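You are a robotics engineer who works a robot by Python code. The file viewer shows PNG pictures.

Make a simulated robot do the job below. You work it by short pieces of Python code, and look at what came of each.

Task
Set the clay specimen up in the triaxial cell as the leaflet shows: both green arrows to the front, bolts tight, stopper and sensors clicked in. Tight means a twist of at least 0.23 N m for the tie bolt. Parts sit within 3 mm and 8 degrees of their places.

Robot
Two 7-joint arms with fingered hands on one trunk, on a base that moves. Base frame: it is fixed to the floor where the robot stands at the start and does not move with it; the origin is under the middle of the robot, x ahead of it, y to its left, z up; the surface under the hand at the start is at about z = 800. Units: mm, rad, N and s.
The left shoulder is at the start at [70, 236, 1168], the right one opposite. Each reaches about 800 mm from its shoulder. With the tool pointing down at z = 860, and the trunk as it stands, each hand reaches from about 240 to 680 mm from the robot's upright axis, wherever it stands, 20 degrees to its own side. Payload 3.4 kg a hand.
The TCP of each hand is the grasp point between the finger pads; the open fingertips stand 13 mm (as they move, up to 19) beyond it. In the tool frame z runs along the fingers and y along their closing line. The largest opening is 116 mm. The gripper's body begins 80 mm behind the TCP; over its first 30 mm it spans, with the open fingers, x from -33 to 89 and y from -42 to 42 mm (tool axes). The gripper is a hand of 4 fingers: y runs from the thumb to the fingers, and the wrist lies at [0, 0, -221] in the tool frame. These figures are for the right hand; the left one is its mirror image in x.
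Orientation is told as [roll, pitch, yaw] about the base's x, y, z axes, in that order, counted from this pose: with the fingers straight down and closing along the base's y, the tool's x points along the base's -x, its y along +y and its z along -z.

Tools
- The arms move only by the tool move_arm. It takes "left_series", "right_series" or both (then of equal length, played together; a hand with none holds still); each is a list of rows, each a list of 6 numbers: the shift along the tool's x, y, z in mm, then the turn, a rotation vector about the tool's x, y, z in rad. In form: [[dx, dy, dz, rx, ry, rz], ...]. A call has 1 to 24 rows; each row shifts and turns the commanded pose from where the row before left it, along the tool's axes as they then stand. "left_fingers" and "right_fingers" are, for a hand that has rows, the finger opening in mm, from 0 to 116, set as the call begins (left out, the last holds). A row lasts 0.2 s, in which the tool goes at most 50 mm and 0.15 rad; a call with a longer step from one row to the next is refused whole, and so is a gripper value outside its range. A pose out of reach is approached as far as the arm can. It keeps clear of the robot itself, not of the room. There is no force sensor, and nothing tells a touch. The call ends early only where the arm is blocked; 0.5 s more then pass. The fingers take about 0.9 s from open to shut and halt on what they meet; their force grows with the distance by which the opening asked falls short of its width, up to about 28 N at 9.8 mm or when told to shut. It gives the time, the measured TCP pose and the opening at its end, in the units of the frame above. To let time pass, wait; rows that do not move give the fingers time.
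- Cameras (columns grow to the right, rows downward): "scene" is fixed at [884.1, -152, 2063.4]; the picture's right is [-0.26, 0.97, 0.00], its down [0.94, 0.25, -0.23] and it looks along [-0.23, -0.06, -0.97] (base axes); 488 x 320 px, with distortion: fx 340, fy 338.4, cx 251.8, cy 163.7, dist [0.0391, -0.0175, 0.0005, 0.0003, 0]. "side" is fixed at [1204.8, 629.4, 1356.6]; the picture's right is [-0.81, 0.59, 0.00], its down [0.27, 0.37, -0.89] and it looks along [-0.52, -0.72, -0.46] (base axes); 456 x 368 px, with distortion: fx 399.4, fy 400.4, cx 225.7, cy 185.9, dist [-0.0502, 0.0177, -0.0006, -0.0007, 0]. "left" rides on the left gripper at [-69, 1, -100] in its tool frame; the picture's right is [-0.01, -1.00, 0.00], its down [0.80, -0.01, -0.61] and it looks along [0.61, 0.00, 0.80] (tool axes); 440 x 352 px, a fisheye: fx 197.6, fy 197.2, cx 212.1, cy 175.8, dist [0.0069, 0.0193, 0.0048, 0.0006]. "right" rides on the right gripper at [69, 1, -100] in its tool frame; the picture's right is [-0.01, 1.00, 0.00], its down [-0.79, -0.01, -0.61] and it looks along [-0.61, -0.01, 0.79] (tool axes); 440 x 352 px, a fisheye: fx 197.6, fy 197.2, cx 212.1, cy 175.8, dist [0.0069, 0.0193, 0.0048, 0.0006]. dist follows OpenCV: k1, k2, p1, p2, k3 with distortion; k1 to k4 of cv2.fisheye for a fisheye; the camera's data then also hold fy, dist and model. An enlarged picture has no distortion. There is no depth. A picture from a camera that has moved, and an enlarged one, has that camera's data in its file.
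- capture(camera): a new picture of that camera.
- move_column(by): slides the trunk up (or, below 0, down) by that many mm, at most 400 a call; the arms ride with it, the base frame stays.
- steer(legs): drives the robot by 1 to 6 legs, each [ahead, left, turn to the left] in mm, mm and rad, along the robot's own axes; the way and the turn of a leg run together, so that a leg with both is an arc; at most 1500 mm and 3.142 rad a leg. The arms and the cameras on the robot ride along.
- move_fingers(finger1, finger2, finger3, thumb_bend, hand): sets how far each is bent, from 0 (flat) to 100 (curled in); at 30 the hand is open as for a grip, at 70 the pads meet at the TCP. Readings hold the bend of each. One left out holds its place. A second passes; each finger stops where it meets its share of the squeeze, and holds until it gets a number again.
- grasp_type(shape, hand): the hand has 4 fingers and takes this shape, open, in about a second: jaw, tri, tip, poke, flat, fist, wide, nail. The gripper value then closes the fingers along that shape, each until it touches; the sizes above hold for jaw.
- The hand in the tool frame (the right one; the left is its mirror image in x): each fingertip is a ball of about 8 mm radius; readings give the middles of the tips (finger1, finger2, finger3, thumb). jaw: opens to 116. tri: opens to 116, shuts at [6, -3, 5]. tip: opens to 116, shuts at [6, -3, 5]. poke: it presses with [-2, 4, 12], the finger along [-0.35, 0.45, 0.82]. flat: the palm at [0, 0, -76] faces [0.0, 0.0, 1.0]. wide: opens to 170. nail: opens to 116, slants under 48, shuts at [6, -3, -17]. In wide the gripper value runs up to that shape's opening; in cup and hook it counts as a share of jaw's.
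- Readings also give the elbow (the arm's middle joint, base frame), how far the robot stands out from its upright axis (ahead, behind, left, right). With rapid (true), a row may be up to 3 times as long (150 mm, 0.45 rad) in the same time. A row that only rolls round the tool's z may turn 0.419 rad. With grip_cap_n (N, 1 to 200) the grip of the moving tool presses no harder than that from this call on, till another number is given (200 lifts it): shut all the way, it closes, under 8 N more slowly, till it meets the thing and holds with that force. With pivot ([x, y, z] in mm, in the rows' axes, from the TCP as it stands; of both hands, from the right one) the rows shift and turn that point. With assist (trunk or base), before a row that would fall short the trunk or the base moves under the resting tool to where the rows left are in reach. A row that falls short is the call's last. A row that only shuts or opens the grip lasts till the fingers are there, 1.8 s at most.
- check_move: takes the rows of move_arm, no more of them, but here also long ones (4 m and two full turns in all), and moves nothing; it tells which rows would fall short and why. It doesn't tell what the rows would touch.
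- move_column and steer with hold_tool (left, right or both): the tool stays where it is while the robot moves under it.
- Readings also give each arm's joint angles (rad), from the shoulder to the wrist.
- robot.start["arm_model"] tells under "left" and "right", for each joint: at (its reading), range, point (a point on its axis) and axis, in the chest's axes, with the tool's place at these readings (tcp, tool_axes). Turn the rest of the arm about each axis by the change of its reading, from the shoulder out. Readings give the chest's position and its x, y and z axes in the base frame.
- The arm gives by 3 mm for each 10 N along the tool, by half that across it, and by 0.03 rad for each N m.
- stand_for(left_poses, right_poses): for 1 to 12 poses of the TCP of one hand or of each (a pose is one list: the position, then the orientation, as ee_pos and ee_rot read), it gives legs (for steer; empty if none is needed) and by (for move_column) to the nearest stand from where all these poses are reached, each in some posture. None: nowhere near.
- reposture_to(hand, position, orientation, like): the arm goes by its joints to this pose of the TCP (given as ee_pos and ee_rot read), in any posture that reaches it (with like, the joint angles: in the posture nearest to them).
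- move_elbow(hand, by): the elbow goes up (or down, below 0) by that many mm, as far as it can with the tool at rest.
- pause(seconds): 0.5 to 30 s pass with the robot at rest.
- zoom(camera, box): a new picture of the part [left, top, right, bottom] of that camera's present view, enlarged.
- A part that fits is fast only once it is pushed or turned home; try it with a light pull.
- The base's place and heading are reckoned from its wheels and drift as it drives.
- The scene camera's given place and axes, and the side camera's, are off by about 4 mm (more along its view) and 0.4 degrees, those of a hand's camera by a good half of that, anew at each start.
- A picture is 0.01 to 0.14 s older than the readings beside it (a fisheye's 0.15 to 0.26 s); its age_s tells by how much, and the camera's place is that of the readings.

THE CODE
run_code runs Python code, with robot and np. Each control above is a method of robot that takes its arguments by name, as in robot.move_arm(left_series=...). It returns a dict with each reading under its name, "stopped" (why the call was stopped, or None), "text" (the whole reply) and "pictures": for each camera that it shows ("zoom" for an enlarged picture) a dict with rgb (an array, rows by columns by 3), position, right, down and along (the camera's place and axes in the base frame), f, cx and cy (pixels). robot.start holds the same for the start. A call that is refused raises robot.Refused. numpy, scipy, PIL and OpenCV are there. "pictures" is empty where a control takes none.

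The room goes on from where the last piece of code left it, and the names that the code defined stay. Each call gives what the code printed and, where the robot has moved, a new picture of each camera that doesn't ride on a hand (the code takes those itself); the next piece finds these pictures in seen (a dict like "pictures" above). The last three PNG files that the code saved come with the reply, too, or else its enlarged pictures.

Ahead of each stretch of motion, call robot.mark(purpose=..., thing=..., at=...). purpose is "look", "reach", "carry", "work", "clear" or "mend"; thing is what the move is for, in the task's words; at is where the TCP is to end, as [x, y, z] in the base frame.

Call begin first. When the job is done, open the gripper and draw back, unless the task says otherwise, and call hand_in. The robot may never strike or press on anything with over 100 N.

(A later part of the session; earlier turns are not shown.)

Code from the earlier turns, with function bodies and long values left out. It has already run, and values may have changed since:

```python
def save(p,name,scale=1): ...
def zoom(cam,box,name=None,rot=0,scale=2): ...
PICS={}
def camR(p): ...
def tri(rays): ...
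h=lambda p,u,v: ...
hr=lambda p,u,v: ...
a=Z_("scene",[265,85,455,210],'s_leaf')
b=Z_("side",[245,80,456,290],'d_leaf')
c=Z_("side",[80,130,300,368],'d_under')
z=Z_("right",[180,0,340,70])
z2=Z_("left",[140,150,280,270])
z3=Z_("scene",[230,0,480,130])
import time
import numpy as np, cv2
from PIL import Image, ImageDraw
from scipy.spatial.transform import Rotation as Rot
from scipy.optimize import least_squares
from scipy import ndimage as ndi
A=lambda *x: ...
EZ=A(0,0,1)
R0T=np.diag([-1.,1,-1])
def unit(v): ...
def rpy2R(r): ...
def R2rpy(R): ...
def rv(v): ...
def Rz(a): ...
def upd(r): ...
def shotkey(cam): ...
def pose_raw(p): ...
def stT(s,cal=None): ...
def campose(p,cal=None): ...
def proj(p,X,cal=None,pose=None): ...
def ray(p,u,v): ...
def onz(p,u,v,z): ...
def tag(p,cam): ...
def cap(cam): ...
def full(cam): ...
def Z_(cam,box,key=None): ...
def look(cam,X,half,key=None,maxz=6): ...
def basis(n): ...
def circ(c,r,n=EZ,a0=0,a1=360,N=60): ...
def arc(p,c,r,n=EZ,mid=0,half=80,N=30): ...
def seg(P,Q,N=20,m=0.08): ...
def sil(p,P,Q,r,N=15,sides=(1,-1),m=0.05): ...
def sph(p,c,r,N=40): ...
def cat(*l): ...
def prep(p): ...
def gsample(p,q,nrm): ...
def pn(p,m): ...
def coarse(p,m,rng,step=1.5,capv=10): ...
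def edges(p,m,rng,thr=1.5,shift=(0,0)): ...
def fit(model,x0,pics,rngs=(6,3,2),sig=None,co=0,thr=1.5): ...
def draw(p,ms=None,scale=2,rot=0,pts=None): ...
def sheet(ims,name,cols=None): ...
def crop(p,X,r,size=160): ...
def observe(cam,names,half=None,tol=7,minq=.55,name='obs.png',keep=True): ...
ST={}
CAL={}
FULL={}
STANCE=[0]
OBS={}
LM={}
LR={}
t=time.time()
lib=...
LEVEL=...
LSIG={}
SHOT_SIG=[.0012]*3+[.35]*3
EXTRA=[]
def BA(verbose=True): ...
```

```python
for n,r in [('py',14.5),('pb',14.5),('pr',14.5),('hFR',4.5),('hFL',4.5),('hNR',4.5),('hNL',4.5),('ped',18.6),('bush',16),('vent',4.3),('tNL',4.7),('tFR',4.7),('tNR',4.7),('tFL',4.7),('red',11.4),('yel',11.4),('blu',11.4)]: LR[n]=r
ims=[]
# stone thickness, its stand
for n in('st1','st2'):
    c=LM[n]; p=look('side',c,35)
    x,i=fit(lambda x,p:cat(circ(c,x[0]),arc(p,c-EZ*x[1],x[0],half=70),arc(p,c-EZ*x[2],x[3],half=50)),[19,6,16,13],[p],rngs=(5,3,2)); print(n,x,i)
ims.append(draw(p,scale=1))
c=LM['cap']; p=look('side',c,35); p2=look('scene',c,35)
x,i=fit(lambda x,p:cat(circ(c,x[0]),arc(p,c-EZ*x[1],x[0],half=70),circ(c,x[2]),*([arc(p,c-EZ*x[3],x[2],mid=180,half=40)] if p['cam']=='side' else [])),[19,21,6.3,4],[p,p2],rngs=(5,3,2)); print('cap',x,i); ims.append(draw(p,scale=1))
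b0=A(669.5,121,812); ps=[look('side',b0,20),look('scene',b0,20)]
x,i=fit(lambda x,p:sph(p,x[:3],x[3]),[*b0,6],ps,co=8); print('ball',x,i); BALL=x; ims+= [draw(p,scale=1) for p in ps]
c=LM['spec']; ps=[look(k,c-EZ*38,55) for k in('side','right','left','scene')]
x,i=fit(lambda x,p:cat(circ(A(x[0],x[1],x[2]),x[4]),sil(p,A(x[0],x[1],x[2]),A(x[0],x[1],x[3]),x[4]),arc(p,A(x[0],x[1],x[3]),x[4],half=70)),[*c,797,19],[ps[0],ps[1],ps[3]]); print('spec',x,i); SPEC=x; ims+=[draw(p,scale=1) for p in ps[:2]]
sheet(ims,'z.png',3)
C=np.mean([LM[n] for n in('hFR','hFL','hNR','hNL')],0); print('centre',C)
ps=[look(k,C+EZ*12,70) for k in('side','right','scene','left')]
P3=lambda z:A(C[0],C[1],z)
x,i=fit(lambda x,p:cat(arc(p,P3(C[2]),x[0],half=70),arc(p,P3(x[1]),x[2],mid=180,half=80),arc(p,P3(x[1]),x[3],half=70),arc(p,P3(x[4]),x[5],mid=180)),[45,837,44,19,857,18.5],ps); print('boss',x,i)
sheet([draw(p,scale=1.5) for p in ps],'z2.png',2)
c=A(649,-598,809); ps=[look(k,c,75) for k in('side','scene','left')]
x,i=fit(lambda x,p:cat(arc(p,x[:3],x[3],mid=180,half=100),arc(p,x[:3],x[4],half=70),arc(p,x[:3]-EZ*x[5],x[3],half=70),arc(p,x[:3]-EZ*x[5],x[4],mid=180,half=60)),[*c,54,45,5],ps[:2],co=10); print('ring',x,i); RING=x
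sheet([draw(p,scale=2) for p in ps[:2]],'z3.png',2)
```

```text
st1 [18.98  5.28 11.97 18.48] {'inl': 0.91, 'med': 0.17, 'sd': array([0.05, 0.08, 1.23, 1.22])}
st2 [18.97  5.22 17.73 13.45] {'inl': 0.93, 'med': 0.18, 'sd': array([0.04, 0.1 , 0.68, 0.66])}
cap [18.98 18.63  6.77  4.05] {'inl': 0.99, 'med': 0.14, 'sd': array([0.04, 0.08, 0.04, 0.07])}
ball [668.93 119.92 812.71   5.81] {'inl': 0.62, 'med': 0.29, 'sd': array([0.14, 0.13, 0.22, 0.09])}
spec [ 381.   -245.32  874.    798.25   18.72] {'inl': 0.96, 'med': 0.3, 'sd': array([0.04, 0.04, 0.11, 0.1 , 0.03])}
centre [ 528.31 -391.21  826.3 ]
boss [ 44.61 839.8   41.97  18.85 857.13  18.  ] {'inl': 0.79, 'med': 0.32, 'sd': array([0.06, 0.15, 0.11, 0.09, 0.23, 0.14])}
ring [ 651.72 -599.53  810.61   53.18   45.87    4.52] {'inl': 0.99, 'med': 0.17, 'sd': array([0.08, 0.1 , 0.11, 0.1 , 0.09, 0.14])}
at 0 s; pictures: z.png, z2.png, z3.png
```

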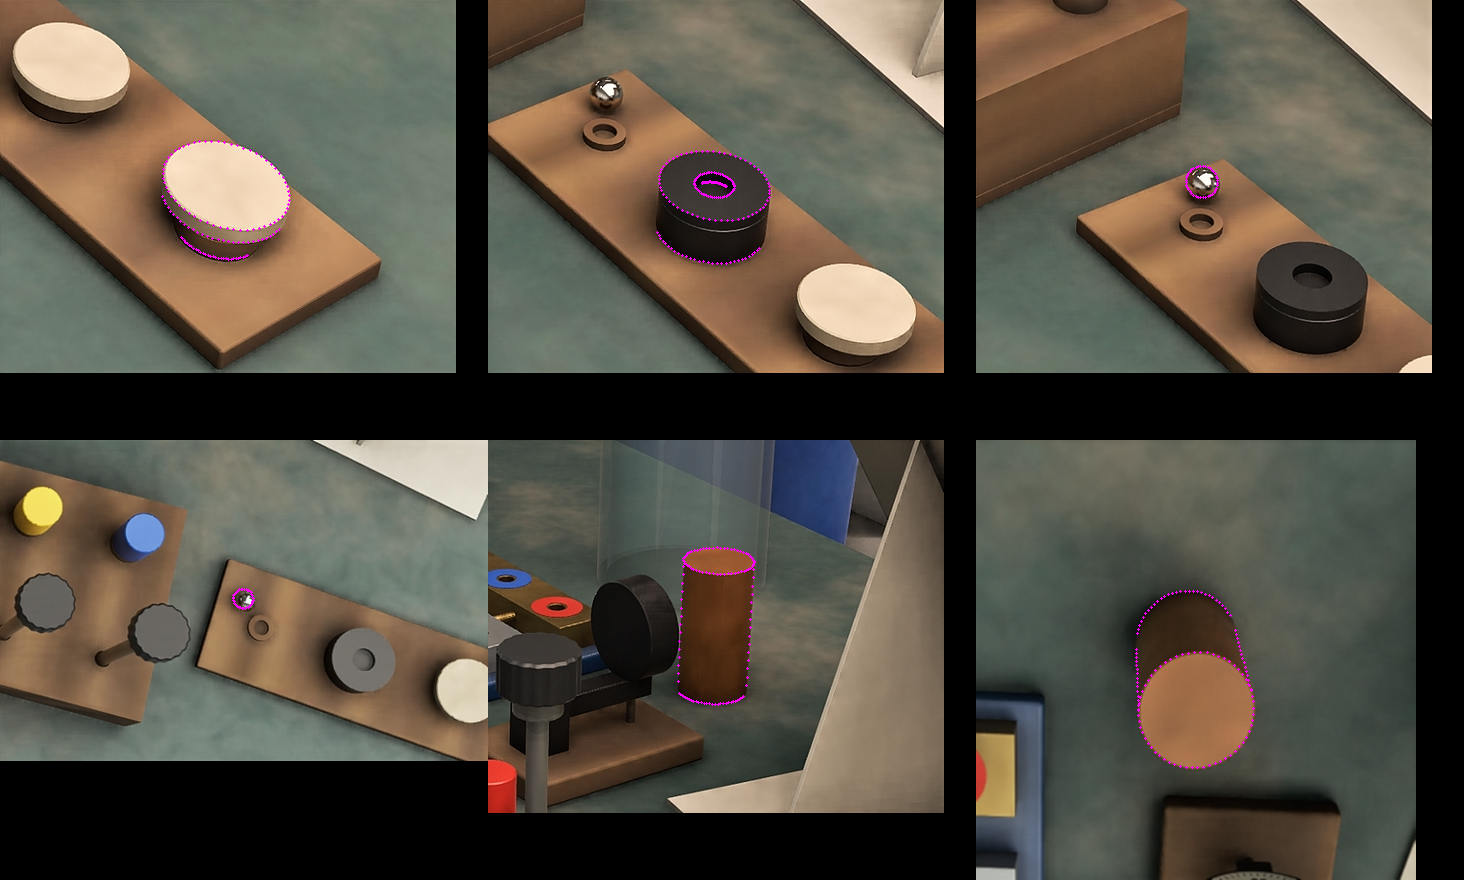

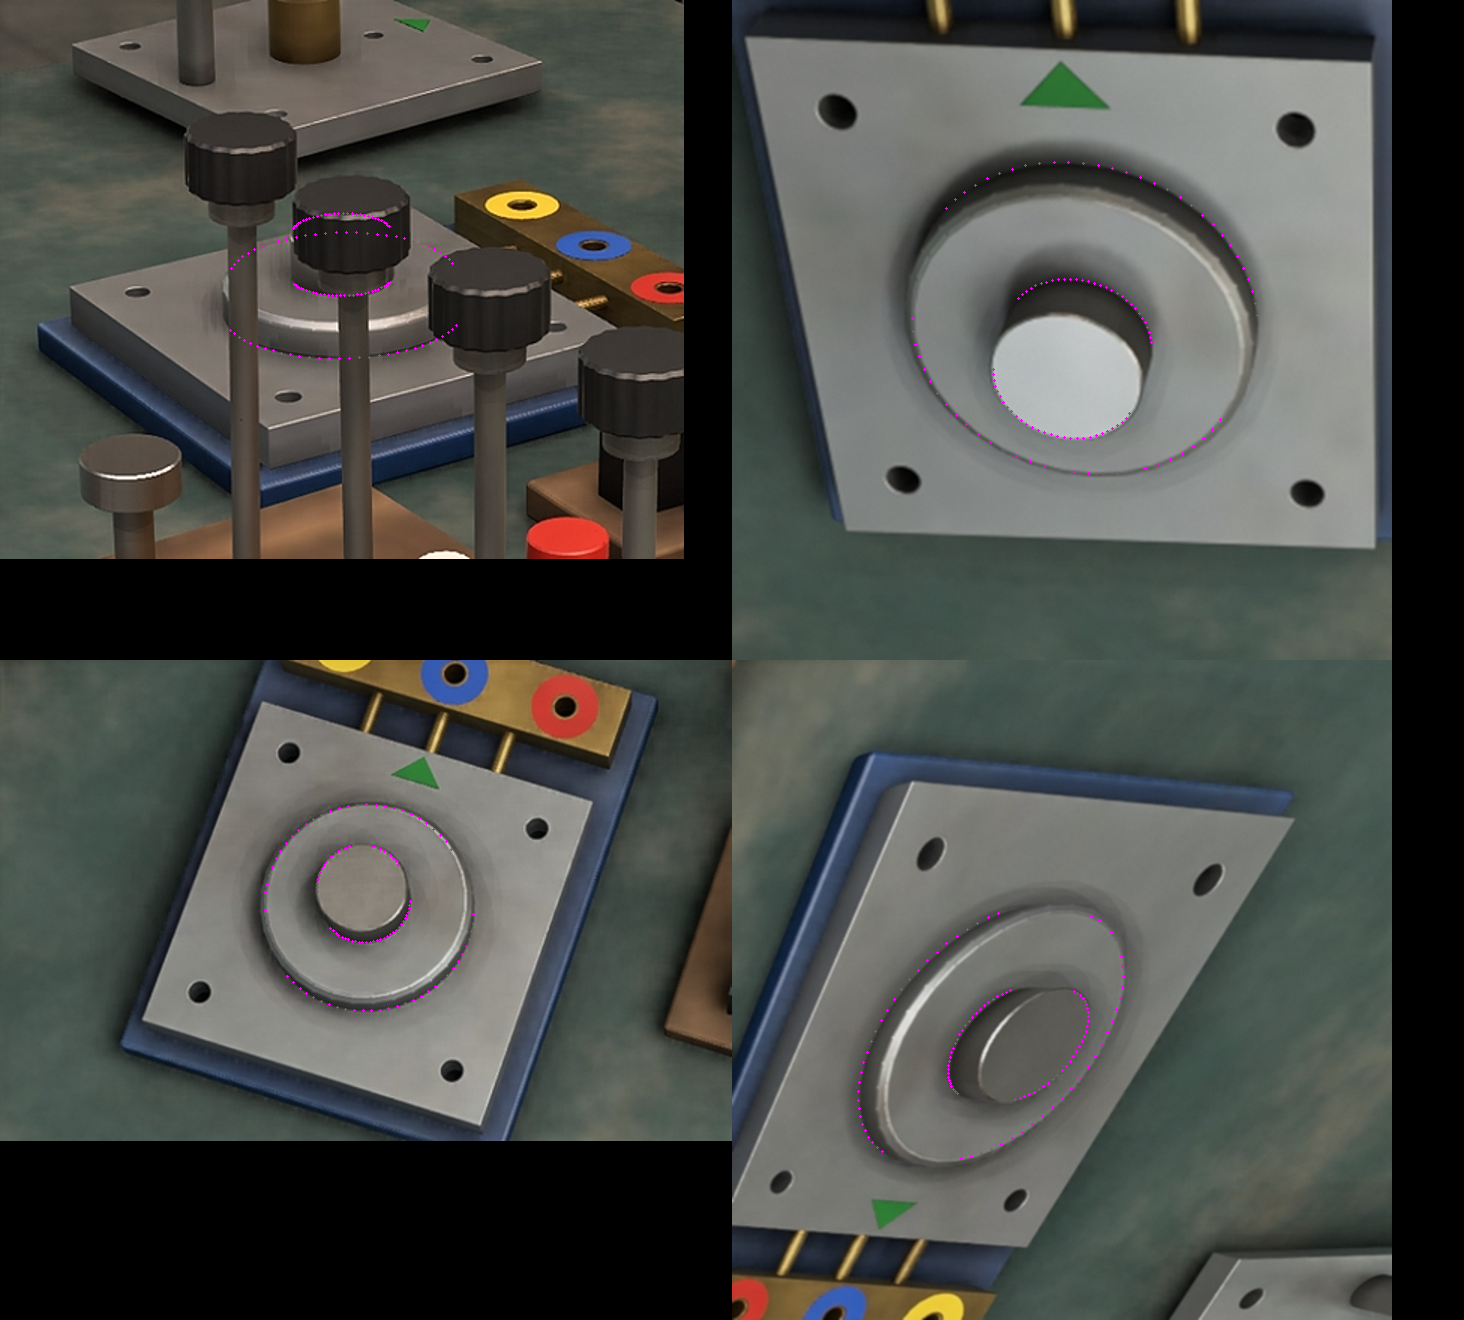

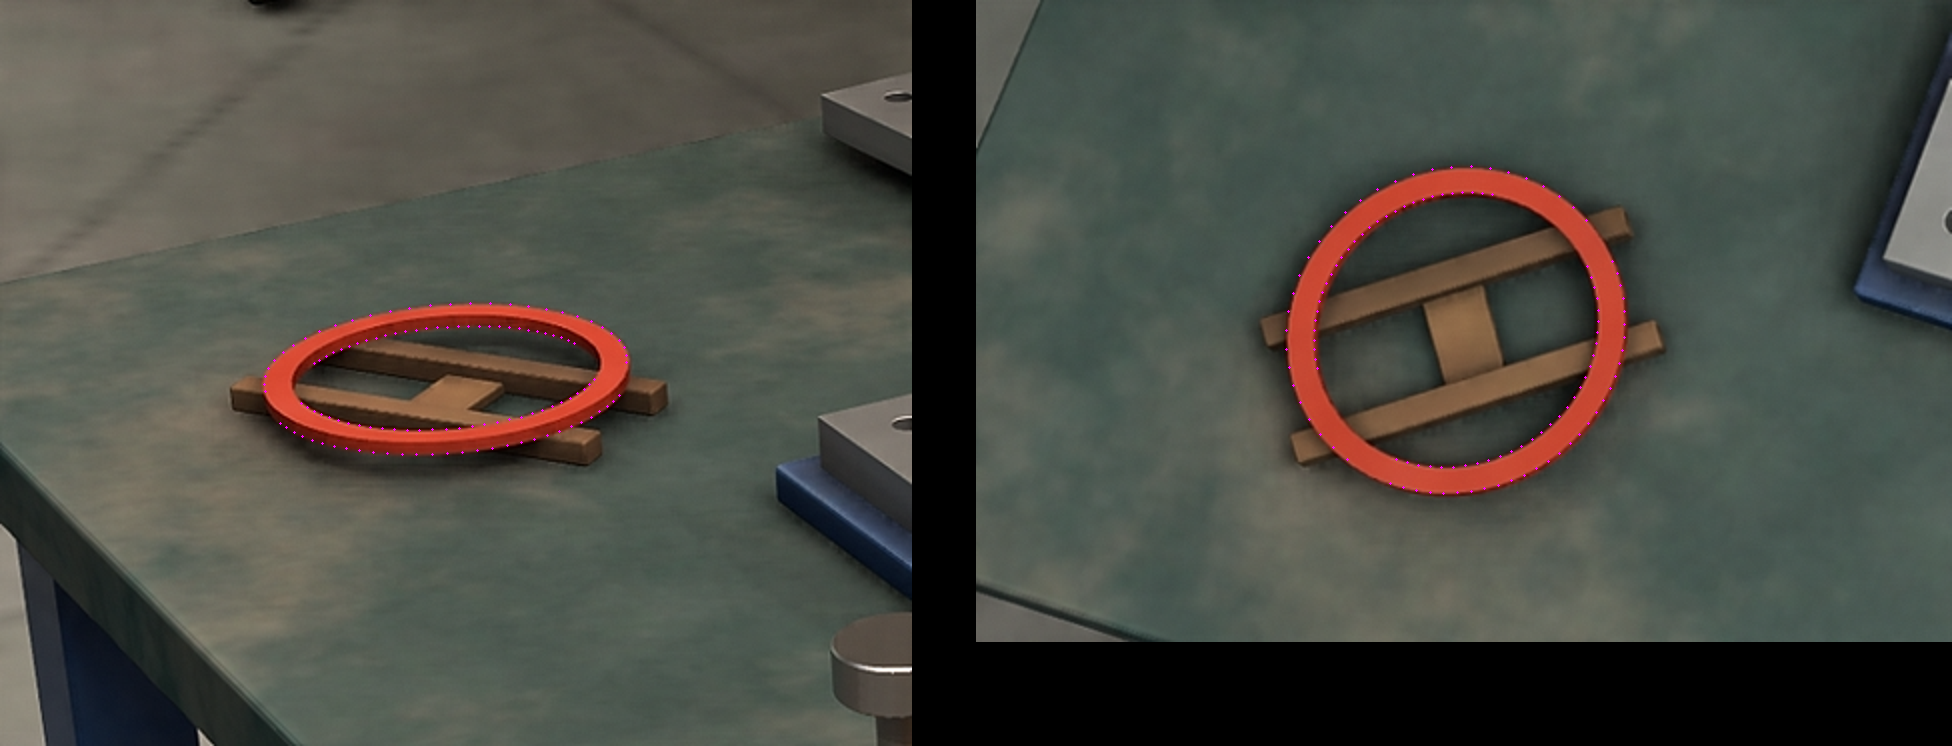

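```python
pr_=Z_('right',[105,35,195,115]); ps_=Z_('scene',[205,40,265,100]); pd_=Z_('side',[240,95,295,160])
sheet([draw(p,[],scale=1.5) for p in (pr_,ps_,pd_)],'z.png',3)
pl=Z_("left",[140,150,280,270]); pr2=Z_("right",[180,0,340,70]); pd2=Z_('side',[340,0,456,230]); ps2=Z_('scene',[290,0,440,95])
sheet([draw(p,[],scale=2) for p in (pd2,ps2)],'z2.png',2)
print('column base front corners',[onz(pr2,u/2,v/2,z) for z in (250,300) for u,v in((325,208),(560,205))])
```

```text
column base front corners [array([ -59.49, -103.02,  250.  ]), array([-59.33, 114.22, 250.  ]), array([ -44.86, -111.01,  300.  ]), array([-44.7 ,  95.75, 300.  ])]
at 0 s; pictures: z2.png
```

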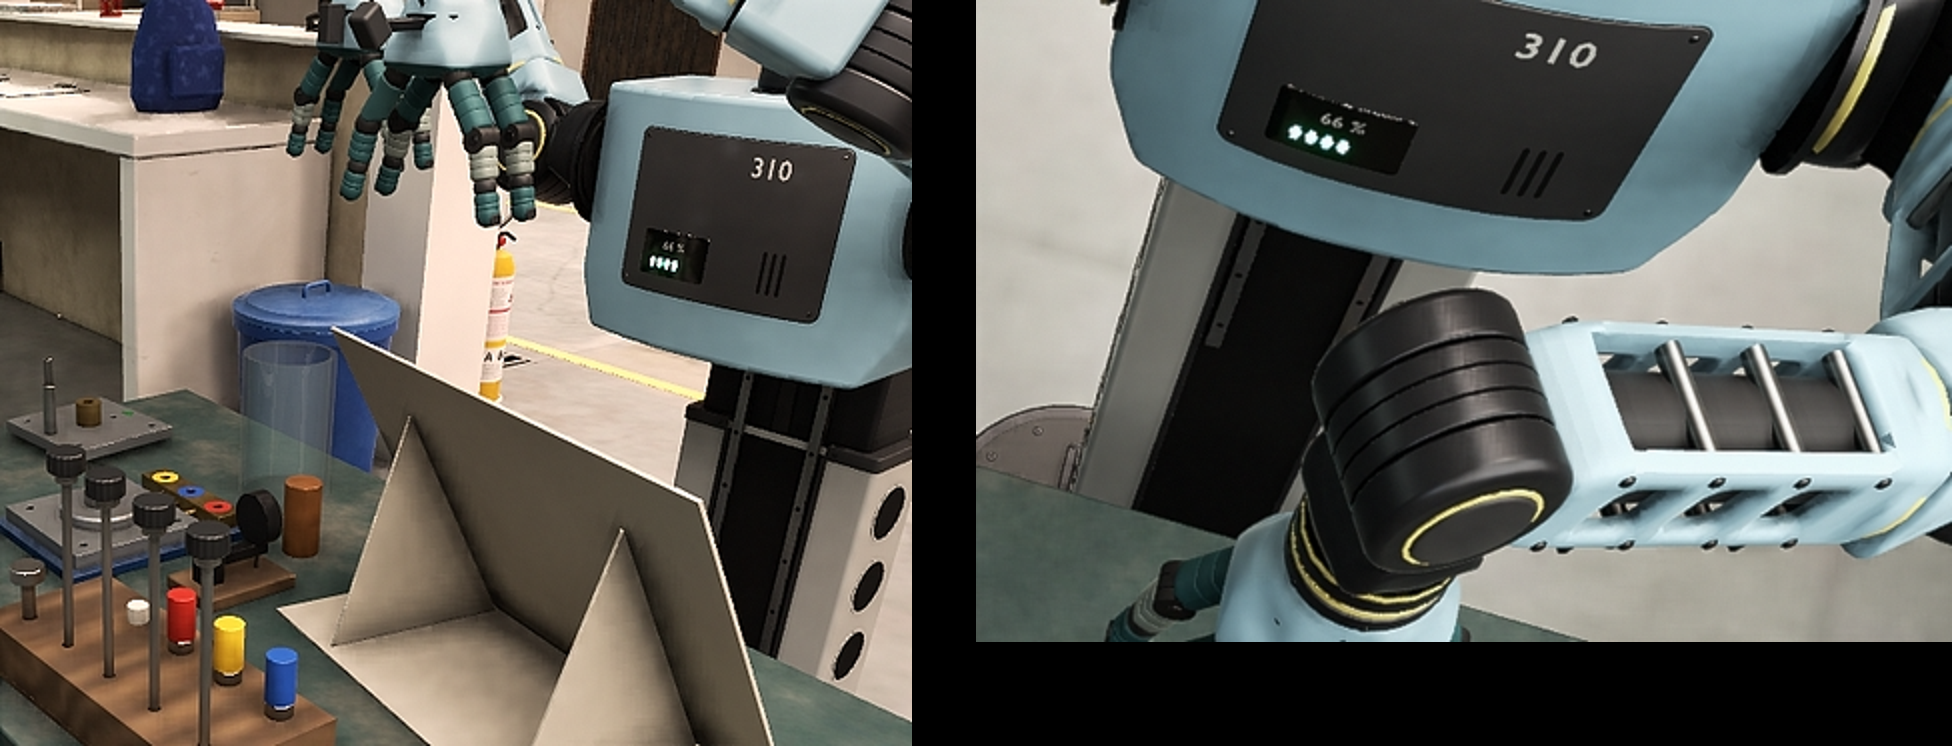

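```python
h=lambda p,u,v,s=2: ray(p,(u+.5)/s-.5,(v+.5)/s-.5)
print('panel BL',tri([h(pd2,629,277),h(ps2,1231-976,132)]),'panel BR',tri([h(pd2,808,316),h(ps2,1588-976,212)]),'panel TR',tri([h(pd2,847,157),h(ps2,1694-976,39)]))
print('trunk bottom L',tri([h(pd2,850,388),h(ps2,1632-976,270)]),'R',tri([h(pd2,592,325),h(ps2,1140-976,165)]))
print('tube top',tri([h(pd2,288,351),ray(full('scene'),232.5,62.5)]))
T0=tri([h(pd2,288,351),ray(full('scene'),232.5,62.5)])[0]
ps=[look(k,T0-EZ*70,105) for k in('right','scene','side')]
def tubem(x,p):
    c=x[:3]; b=A(x[0],x[1],x[5]); return cat(circ(c,x[3]),circ(c,x[4]),sil(p,c,b,x[3]),arc(p,b,x[3]))
x,i=fit(tubem,[*T0,52,46,798],ps,co=8,thr=.8); print(x,i); TUBE=x
sheet([draw(p,scale=1.3) for p in ps],'z.png',2)
```

```text
panel BL (array([ 116.79,  -91.74, 1070.81]), [0.5577427299113099, 0.5577427299114536]) panel BR (array([ 118.47,   89.1 , 1071.67]), [0.6489906548999519, 0.6489906548997328]) panel TR (array([ 119.34,   89.61, 1200.64]), [0.6372824529883434, 0.6372824529884163])
trunk bottom L (array([ 102.97,  131.19, 1015.6 ]), [0.23090173058465574, 0.2309017305845037]) R (array([ 105.38, -131.46, 1014.22]), [0.001051126496899857, 0.001051126496853802])
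tube top (array([ 287.7 , -382.02,  960.7 ]), [0.5586279653333902, 0.5586279653331164])
[ 284.79 -380.56  958.4    51.52   45.29  797.66] {'inl': 0.75, 'med': 0.17, 'sd': array([0.04, 0.05, 0.06, 0.04, 0.04, 0.4 ])}
at 0 s; pictures: z.png
```

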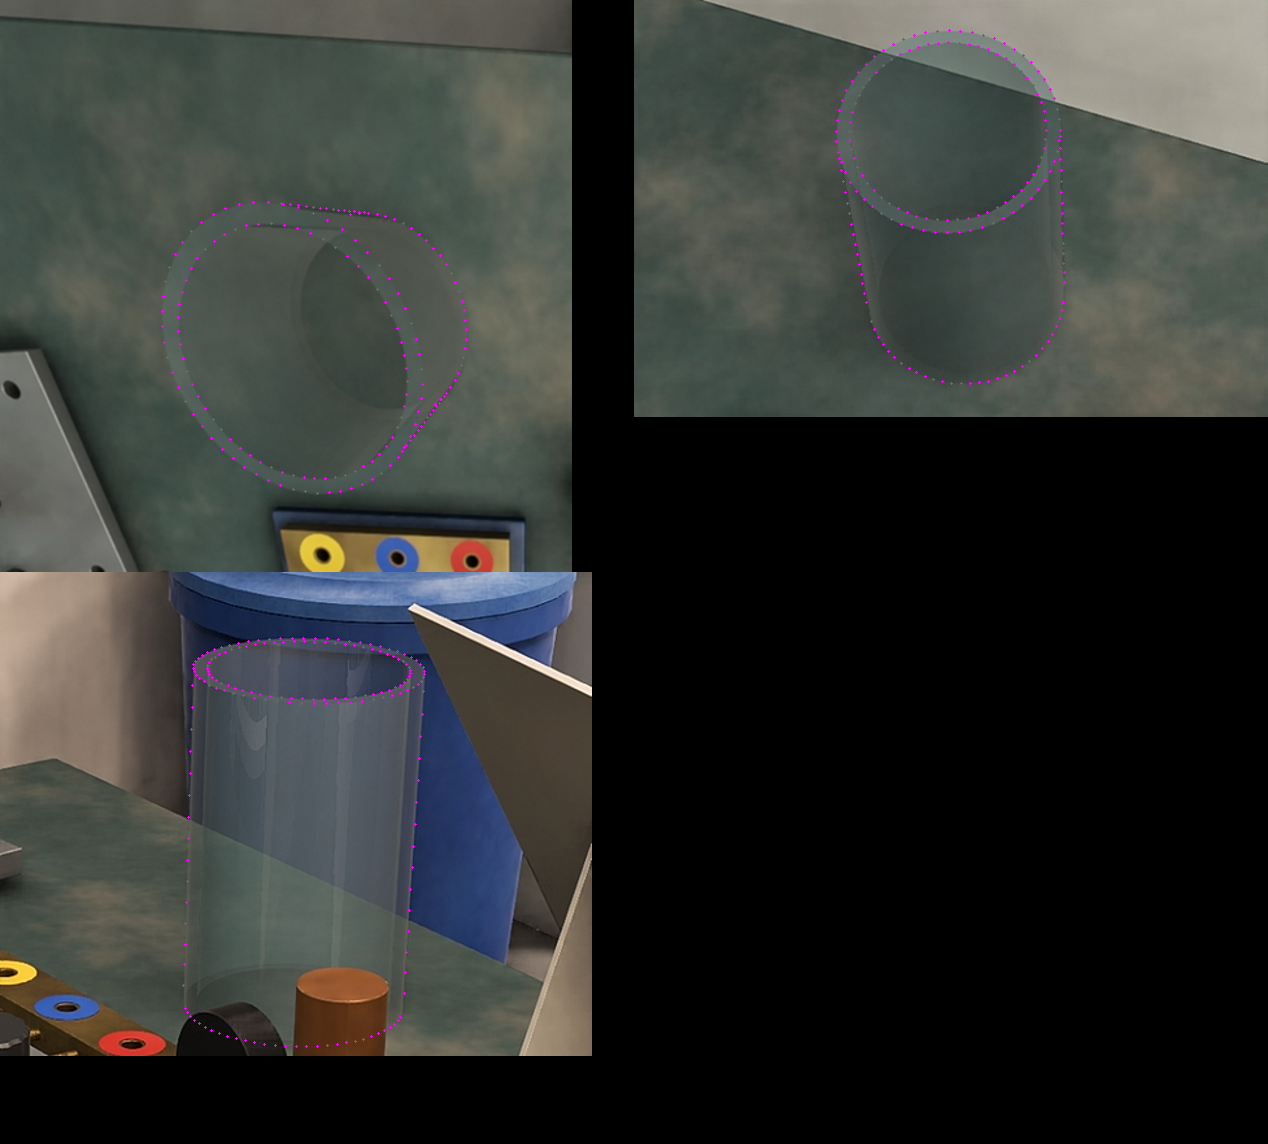

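```python
lib=r'''
AM=robot.start['arm_model']
KIN={}
for hnd in('left','right'):
    m=AM[hnd]; KIN[hnd]=dict(at=A(*m['at']),lo=np.array(m['range'])[:,0],hi=np.array(m['range'])[:,1],P=np.array(m['point']),W=np.array([unit(a) for a in m['axis']]),tcp=A(*m['tcp']),R=np.array(m['tool_axes']).T)
def rod(w,a):
    K=np.array([[0,-w[2],w[1]],[w[2],0,-w[0]],[-w[1],w[0],0]]); return np.eye(3)+np.sin(a)*K+(1-np.cos(a))*K@K
def fk(hnd,q,ch):
    k=KIN[hnd]; R,t=ch; Ps=[];Ws=[]
    for i in range(7):
        Ps.append(R@k['P'][i]+t); Ws.append(R@k['W'][i]); Q=rod(k['W'][i],q[i]-k['at'][i]); t=t+R@(k['P'][i]-Q@k['P'][i]); R=R@Q
    return R@k['tcp']+t,R@k['R'],np.array(Ps),np.array(Ws)
def chest(): return np.array(ST['chest axes']).T,A(*ST['chest position'])
def ik(hnd,p,R,q,ch,up=0.,it=40):
    k=KIN[hnd]; q=np.array(q,float); mid=(k['lo']+k['hi'])/2; hw=(k['hi']-k['lo'])/2
    for n in range(it):
        t,Rt,Ps,Ws=fk(hnd,q,ch); e=np.r_[p-t,200*Rot.from_matrix(R@Rt.T).as_rotvec()]
        J=np.vstack([np.cross(Ws,t-Ps).T,200*Ws.T]); u=(q-mid)/hw; w=1/(1+30*np.clip(np.abs(u)-.85,0,1)/.15)
        Jp=(w[:,None]*J.T)@np.linalg.inv((J*w)@J.T+25*np.eye(6))
        ez=np.r_[np.cross(Ws[:3],Ps[3]-Ps[:3])[:,2],0,0,0,0]/275
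        g=(-.15*u**7+up*ez)*(n<it-8); dq=Jp@e+(np.eye(7)-Jp@J)@g
        dq*=min(1,.35/np.abs(dq).max()) if np.abs(dq).max()>0 else 1
        q=np.clip(q+dq,k['lo']+.01,k['hi']-.01)
    t,Rt,Ps,Ws=fk(hnd,q,ch)
    return q,np.linalg.norm(np.r_[p-t,200*Rot.from_matrix(R@Rt.T).as_rotvec()]),Ps
def grid(P,Q,S,n=25,m=12): return np.array([P+a*(Q-P)+b*(S-P) for a in np.linspace(0,1,n) for b in np.linspace(0,1,m)])
LEAF=grid(A(450,-149,1068),A(539,261,1068),A(296,-115,800),60,25)
def armclear(Ps,pts=None):
    pts=LEAF if pts is None else pts; o=1e9
    for a,b,r in((Ps[1],Ps[3],62),(Ps[3],Ps[5],58)):
        s=np.clip((pts-a)@(b-a)/((b-a)@(b-a)),0,1); o=min(o,np.linalg.norm(pts-a-s[:,None]*(b-a),axis=1).min()-r)
    return o
def down(yaw): return Rz(yaw)@R0T
'''
open('lib3.py','w').write(lib); exec(lib)
def colclear(x,y,th):
    o=1e9
    for c in((-45,118),(-45,-118),(-200,118),(-200,-118)):
        q=Rz(th)[:2,:2]@c+[x,y]; o=min(o,181+.054*q[1]-q[0])
    return o
print(np.linalg.norm(KIN['left']['P'][1]-KIN['left']['P'][3]),np.linalg.norm(KIN['left']['P'][5]-KIN['left']['P'][3]))
W=lambda p:A(*p)+EZ*221
Lt={'st2':W((695,326,823)),'cellL':W((528,-391,865)),'boltFR':W((581,-450,1015)),'py':W((413,-435,860))}
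Rt={'spec':W((381,-245,860)),'cellR':W((528,-391,925)),'tube':W((285,-380,940)),'top':W((372,-653,838)),'ring':A(468,-560,930)}
for th in(-.3,-.45,-.6,-.75):
  for y in(-120,-160,-200,-240):
    x=100; x+=colclear(x,y,th)-25; z=1230
    sl=Rz(th)@A(67.5,237.5,0)+[x,y,z]; sr=Rz(th)@A(67.5,-235,0)+[x,y,z]
    print(th,y,round(x),'L',{k:int(np.linalg.norm(v-sl)) for k,v in Lt.items()},'R',{k:int(np.linalg.norm(v-sr)) for k,v in Rt.items()})
z=Z_('side',[340,270,456,368]); save(z,'z.png',1.5)
```

```text
275.0085998655315 304.76697655750036
-0.3 -120 164 L {'st2': 498, 'cellL': 549, 'boltFR': 606, 'py': 554} R {'spec': 292, 'cellR': 378, 'tube': 144, 'top': 397, 'ring': 472}
-0.3 -160 162 L {'st2': 520, 'cellL': 515, 'boltFR': 572, 'py': 517} R {'spec': 312, 'cellR': 380, 'tube': 147, 'top': 370, 'ring': 459}
-0.3 -200 160 L {'st2': 544, 'cellL': 483, 'boltFR': 539, 'py': 481} R {'spec': 336, 'cellR': 385, 'tube': 160, 'top': 346, 'ring': 448}
-0.3 -240 158 L {'st2': 570, 'cellL': 451, 'boltFR': 506, 'py': 445} R {'spec': 362, 'cellR': 395, 'tube': 181, 'top': 324, 'ring': 441}
-0.45 -120 146 L {'st2': 501, 'cellL': 525, 'boltFR': 581, 'py': 531} R {'spec': 335, 'cellR': 433, 'tube': 194, 'top': 431, 'ring': 511}
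-0.45 -160 143 L {'st2': 525, 'cellL': 491, 'boltFR': 547, 'py': 494} R {'spec': 352, 'cellR': 434, 'tube': 196, 'top': 407, 'ring': 499}
-0.45 -200 141 L {'st2': 550, 'cellL': 459, 'boltFR': 514, 'py': 458} R {'spec': 373, 'cellR': 439, 'tube': 206, 'top': 385, 'ring': 489}
-0.45 -240 139 L {'st2': 577, 'cellL': 428, 'boltFR': 482, 'py': 422} R {'spec': 397, 'cellR': 447, 'tube': 223, 'top': 366, 'ring': 483}
-0.6 -120 127 L {'st2': 510, 'cellL': 499, 'boltFR': 555, 'py': 505} R {'spec': 378, 'cellR': 487, 'tube': 246, 'top': 472, 'ring': 555}
-0.6 -160 125 L {'st2': 535, 'cellL': 466, 'boltFR': 521, 'py': 468} R {'spec': 393, 'cellR': 487, 'tube': 247, 'top': 450, 'ring': 543}
-0.6 -200 122 L {'st2': 562, 'cellL': 434, 'boltFR': 488, 'py': 432} R {'spec': 412, 'cellR': 491, 'tube': 254, 'top': 429, 'ring': 533}
-0.6 -240 120 L {'st2': 591, 'cellL': 404, 'boltFR': 456, 'py': 396} R {'spec': 433, 'cellR': 498, 'tube': 267, 'top': 412, 'ring': 527}
-0.75 -120 108 L {'st2': 526, 'cellL': 472, 'boltFR': 527, 'py': 476} R {'spec': 421, 'cellR': 539, 'tube': 298, 'top': 518, 'ring': 600}
-0.75 -160 106 L {'st2': 552, 'cellL': 440, 'boltFR': 493, 'py': 439} R {'spec': 434, 'cellR': 539, 'tube': 297, 'top': 496, 'ring': 588}
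-0.75 -200 104 L {'st2': 580, 'cellL': 409, 'boltFR': 461, 'py': 404} R {'spec': 449, 'cellR': 542, 'tube': 302, 'top': 477, 'ring': 579}
-0.75 -240 102 L {'st2': 610, 'cellL': 380, 'boltFR': 431, 'py': 369} R {'spec': 468, 'cellR': 547, 'tube': 311, 'top': 460, 'ring': 572}
at 0 s; pictures: z.png
```

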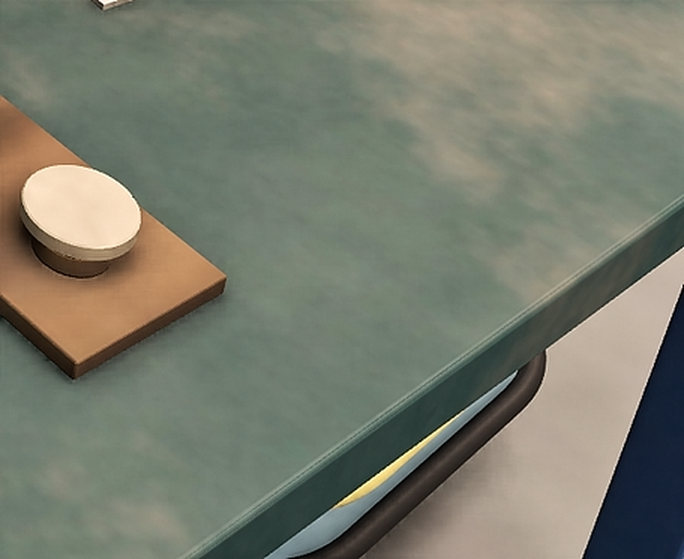

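```python
def evalstance(x,y,th,z,up):
    ch=(Rz(th),A(x,y,z)); q=A(*ST['left_joint angles']); out=[]
    for n,p,yaw in [('over',(640,-100,1100),-.2),('st2hi',(695,326,1080),0),('st2',(695,326,823),0),('st1',(690,259,823),0),('ball',(669,120,815),.3),('mid',(630,-100,1070),-.3),('cellhi',(528,-391,1070),-.6),('cell',(528,-391,865),-.6),('bFR',(581,-450,1025),-.6),('bFRhi',(581,-450,1230),-.6),('gauge',(490,-245,870),-.6),('stop',(660,-141,862),0),('blu',(660,38,890),0)]:
        q,e,Ps=ik('left',A(*p),down(yaw),q,ch,up=up)
        out.append(f"{n}: e{e:.0f} clr{armclear(Ps):.0f} elb{Ps[3].round()} q{q.round(1)}")
    print((x,y,th,z,up)); print('\n'.join(out))
evalstance(132,-150,-.55,1230,0.0)
evalstance(132,-150,-.55,1230,0.15)
```

```text
(132, -150, -0.55, 1230, 0.0)
over: e0 clr135 elb[ 531.  181. 1273.] q[ 2.   1.3 -1.8  2.  -1.4  1.7 -0.5]
st2hi: e0 clr165 elb[ 395.  276. 1277.] q[ 1.1  2.  -1.1  1.3 -1.4  1.6 -1.6]
st2: e0 clr22 elb[ 459.  251. 1222.] q[ 0.9  1.7 -1.7  1.1 -1.1  0.9 -1.8]
st1: e0 clr18 elb[ 452.  255. 1235.] q[ 0.8  1.7 -1.6  1.4 -1.3  0.9 -1.5]
ball: e0 clr18 elb[ 466.  246. 1225.] q[ 0.8  1.6 -1.4  1.7 -1.6  0.9 -0.6]
mid: e0 clr116 elb[ 531.  185. 1248.] q[ 1.8  1.3 -1.6  2.1 -1.4  1.7 -0.5]
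cellhi: e0 clr137 elb[ 559.  -88. 1297.] q[ 1.8  0.2 -1.7  1.5 -1.3  1.5 -0.4]
cell: e0 clr65 elb[ 556. -102. 1179.] q[ 1.4  0.2 -1.8  1.4 -1.7  1.3 -0.4]
bFR: e0 clr116 elb[ 531. -149. 1255.] q[ 1.7  0.  -1.7  1.  -1.4  1.5 -0.7]
bFRhi: e2 clr164 elb[ 440. -203. 1335.] q[ 2.1 -0.4 -2.   0.2 -0.9  1.9 -1. ]
gauge: e0 clr28 elb[ 587.   22. 1201.] q[ 1.5  0.7 -2.   2.1 -1.8  1.2 -0.2]
stop: e0 clr68 elb[ 563.  127. 1190.] q[ 1.4  1.1 -1.8  1.8 -1.8  1.2 -0.2]
blu: e0 clr53 elb[ 467.  245. 1224.] q[ 1.2  1.6 -1.6  2.  -1.7  1.2 -0.6]
(132, -150, -0.55, 1230, 0.15)
over: e0 clr148 elb[ 525.  181. 1293.] q[ 2.3  1.2 -2.1  2.  -1.3  1.6 -0.5]
st2hi: e0 clr172 elb[ 405.  246. 1352.] q[ 0.5  2.1 -1.   1.3 -0.9  1.3 -1.8]
st2: e0 clr26 elb[ 466.  246. 1230.] q[ 0.3  1.7 -1.2  1.1 -1.   0.9 -1.8]
st1: e0 clr30 elb[ 471.  241. 1256.] q[ 0.   1.7 -0.9  1.4 -1.1  0.8 -1.5]
ball: e0 clr52 elb[ 510.  203. 1283.] q[-0.6  1.9 -0.3  1.7 -1.3  0.6 -0.6]
mid: e0 clr172 elb[ 471.  120. 1431.] q[-0.3  2.5  0.1  2.1 -0.8  1.  -0.8]
cellhi: e136 clr149 elb[ 572.    9. 1325.] q[-1.1  2.6  1.3  1.6 -1.2  1.4 -0.4]
cell: e231 clr145 elb[ 575.   12. 1315.] q[-1.1  2.6  0.9  1.7 -1.4  0.9 -0.3]
bFR: e227 clr147 elb[ 573.   10. 1322.] q[-1.1  2.6  1.2  1.3 -1.2  1.3 -0.5]
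bFRhi: e244 clr152 elb[ 568.   11. 1334.] q[-1.1  2.6  1.6  1.1 -1.2  1.8 -0.6]
gauge: e76 clr69 elb[ 576.   14. 1311.] q[-1.1  2.6  0.8  2.1 -1.6  0.9 -0.1]
stop: e0 clr130 elb[ 574.   34. 1318.] q[-1.1  2.5  0.3  1.8 -1.2  0.7 -0.3]
blu: e0 clr109 elb[ 529.  102. 1379.] q[-0.6  2.4 -0.3  2.  -0.8  0.4 -1. ]
at 0 s; pictures: none, as the robot has not moved
```

```python
lib=r'''
from scipy.spatial.transform import Slerp
def hand(hnd,shot=True):
    p=A(*ST[hnd+'_ee_pos']); R=rpy2R(ST[hnd+'_ee_rot']); v=CAL.get(shotkey(hnd)) if shot else None
    if v is not None: p=p+v[3:]; R=rv(v[:3])@R
    Q,d=stT(STANCE[0]); return Q@p+d,Q@R
def wchest():
    Q,d=stT(STANCE[0]); R,t=chest(); return Q@R,Q@t+d
def plan(p0,R0,wps,v=45,w=.13,blend=40,a0=.45,vend=None):
    """wps: [(p,R or None)]; rounded corners, eased ends -> list of poses"""
    P=[np.array(p0,float)]+[np.array(a[0],float) for a in wps]; Rs=[R0]+[a[1] for a in wps]
    if Rs[-1] is None:
        j=max(i for i,r in enumerate(Rs) if r is not None); Rs[-1]=Rs[j]
    L=np.r_[0,np.cumsum([np.linalg.norm(b-a)+1e-3 for a,b in zip(P,P[1:])])]
    ki=[i for i,r in enumerate(Rs) if r is not None]; sl=Slerp(L[ki],Rot.from_matrix(np.array([Rs[i] for i in ki])))
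    s=np.unique(np.r_[np.linspace(0,L[-1],600),L]); X=np.stack([np.interp(s,L,np.array(P)[:,k]) for k in range(3)],1)
    for i in range(1,len(P)-1):
        b=min(blend,(L[i]-L[i-1])/2,(L[i+1]-L[i])/2); m=np.abs(s-L[i])<b
        if m.any():
            t=((s[m]-L[i]+b)/2/b)[:,None]; a=P[i]-unit(P[i]-P[i-1]+1e-9)*b; c=P[i]+unit(P[i+1]-P[i]+1e-9)*b; X[m]=(1-t)**2*a+2*t*(1-t)*P[i]+t*t*c
    Q=sl(np.clip(s,0,L[-1])); dl=np.linalg.norm(np.diff(X,axis=0),axis=1); da=(Q[:-1].inv()*Q[1:]).magnitude()
    c=np.r_[0,np.cumsum(np.maximum(dl/v,da/w))]; T=c[-1]
    ve=a0 if vend is None else vend/v
    sp=np.minimum(1,np.minimum(np.sqrt(a0*a0*.5+c*.6),np.sqrt(ve*ve*.5+(T-c)*.5)))
    tt=np.r_[0,np.cumsum(np.diff(c)/((sp[1:]+sp[:-1])/2))]; n=max(1,int(np.ceil(tt[-1]-.02)))
    ss=np.interp(np.linspace(0,tt[-1],n+1)[1:],tt+np.arange(len(tt))*1e-12,s)
    return [(A(*[np.interp(u,s,X[:,k]) for k in range(3)]),sl(min(u,L[-1])).as_matrix()) for u in ss]
def torows(p,R,poses):
    rows=[]
    for q,Q in poses:
        rows.append([float(a) for a in np.r_[R.T@(q-p),Rot.from_matrix(R.T@Q).as_rotvec()]]); p,R=q,Q
    return rows
def status(hnd):
    p,R=hand(hnd); Q,d=stT(STANCE[0])
    Ps=fk(hnd,A(*ST[hnd+'_joint angles']),wchest())[2]
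    print(hnd,'p',p,'rpy',np.round(R2rpy(R)*1000),'gap',ST[hnd+'_finger_gap'],'elb',Ps[3].round(),'q',A(*ST[hnd+'_joint angles']),'leaf',round(armclear(Ps)),'chestz',ST['chest position'][2],'t',ST['time_s'],ST.get('stopped') or '')
def send(rows,fingers={},quiet=False,**kw):
    n=max(len(r) for r in rows.values()); rows={k:r+[[0.]*6]*(n-len(r)) for k,r in rows.items()}
    nc=-(-n//24); i=0
    for j in range(nc):
        m=-(-(n-i)//(nc-j)); args={k+'_series':r[i:i+m] for k,r in rows.items()}; i+=m
        if j==0: args.update({k+'_fingers':float(f) for k,f in fingers.items() if f is not None})
        r=upd(robot.move_arm(**args,**kw)); LOG.append(r['text'])
        head=r['text'].split('time_s')[0].strip()
        if head: print('>>',head[:500])
        if r['stopped']: print('STOPPED',r['stopped']); break
    if not quiet:
        for k in rows: status(k)
    return r
def rowsfor(hnd,wps,**pk):
    p,R=hand(hnd); return torows(p,R,plan(p,R,wps,**pk))
def go(hnd,wps,fingers=None,kw={},pad=0,**pk):
    return send({hnd:[[0.]*6]*pad+rowsfor(hnd,wps,**pk)},{hnd:fingers},**kw)
def shift(hnd,d,rot=(0,0,0),about=None,fingers=None,kw={},**pk):
    p,R=hand(hnd); Q=rv(rot); c=p if about is None else np.asarray(about,float)
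    return go(hnd,[(c+Q@(p-c)+np.asarray(d,float),Q@R)],fingers,kw,**pk)
def grip(hnd,f,**kw): return send({hnd:[[0.]*6]},{hnd:f},**kw)
def check(hnd,wps,**pk):
    r=rowsfor(hnd,wps,**pk); p,R=hand(hnd); ps=plan(p,R,wps,**pk)
    if len(r)>24: r=torows(p,R,[ps[i] for i in np.linspace(0,len(ps)-1,24).round().astype(int)])
    print(len(ps),'rows:',robot.check_move(**{hnd+'_series':r})['text'])
def mark(purpose,thing,at): robot.mark(purpose=purpose,thing=thing,at=[round(float(a),1) for a in at])
def tips(hnd):
    p,R=hand(hnd); return np.array(ST[hnd+'_fingertips'])@R.T+p
'''
open('lib4.py','w').write(lib); exec(lib); LOG=[]
th=-.55; D=A(133,-152)
M=np.array([[np.sin(th),-(1-np.cos(th))],[1-np.cos(th),np.sin(th)]])/th
leg=np.linalg.solve(M,D); print(leg)
mark('reach','porous stone',[695,326,823])
r=upd(robot.steer(legs=[[float(leg[0]),float(leg[1]),th]])); print(r['text'])
```

```text
[ 171.43 -111.57]
time_s: 2.7
left_ee_pos: [519.2, -423.4, 1192.9]
left_ee_rot: [0.003, 0.002, -0.56]
left_finger_gap: 115.7
left_shape: jaw
left_bend: [30.0, 30.0, 30.0, 30.0]
left_fingertips: [[-19.1, 65.5, 5.0], [19.3, 65.8, 5.3], [19.5, -65.8, 4.6], [-19.7, -66.2, 5.0]]
left_joint angles: [1.993, -0.014, -1.332, 0.965, -1.332, 1.99, -0.489]
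left_elbow: [509.3, -143.5, 1287.5]
right_ee_pos: [251.8, -544.2, 1185.8]
right_ee_rot: [0.001, 0.002, -0.561]
right_finger_gap: 115.8
right_shape: jaw
right_bend: [30.0, 30.0, 30.0, 30.0]
right_fingertips: [[19.5, 66.5, 4.8], [-19.5, 66.5, 4.9], [-17.9, -65.5, 5.2], [19.3, -66.5, 4.5]]
right_joint angles: [0.267, 2.424, 0.286, 2.093, -0.564, 1.583, 2.108]
right_elbow: [-52.5, -522.9, 1379.9]
trunk travel left (down, up): [-675.0, 265.0]
robot x, y, heading: [130.9, -151.7, -0.557]
stands out: [568.0, 263.0, 292.0, 487.0]
chest position: [131.4, -153.3, 1167.3]
chest axes: [[0.8471, -0.5315, -0.0017], [0.5315, 0.8471, 0.0007], [0.0011, -0.0015, 1.0]]
at 3 s; pictures: scene, side
```

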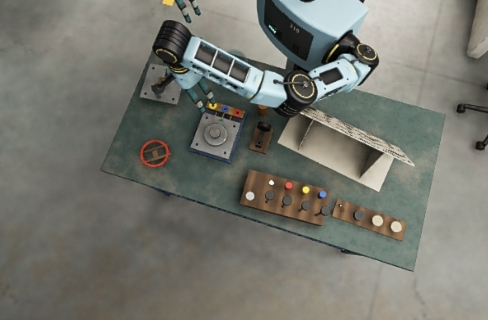

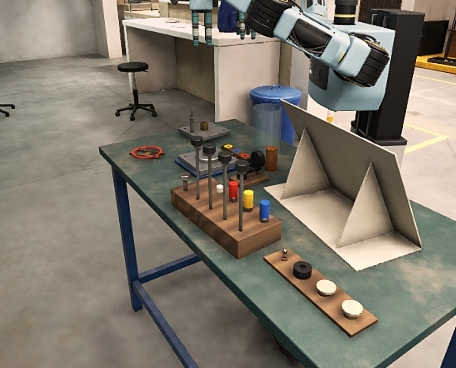

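```python
STANCE[0]=1
BASE=['py','pb','pr','hFR','hFL','hNR','hNL']; TOP=['bush','vent','tNL','tFR','tNR','tFL']; RACK=['pist','stop','red','yel','blu']
o=observe('left',BASE+TOP+['spec'],name='z.png',tol=9)
o=observe('right',BASE+TOP+['spec'],name='z2.png',tol=9)
sheet([draw(cap(k),[],scale=2) for k in('left','right')],'z3.png')
```

```text
at 3 s; pictures: z.png, z2.png, z3.png
```

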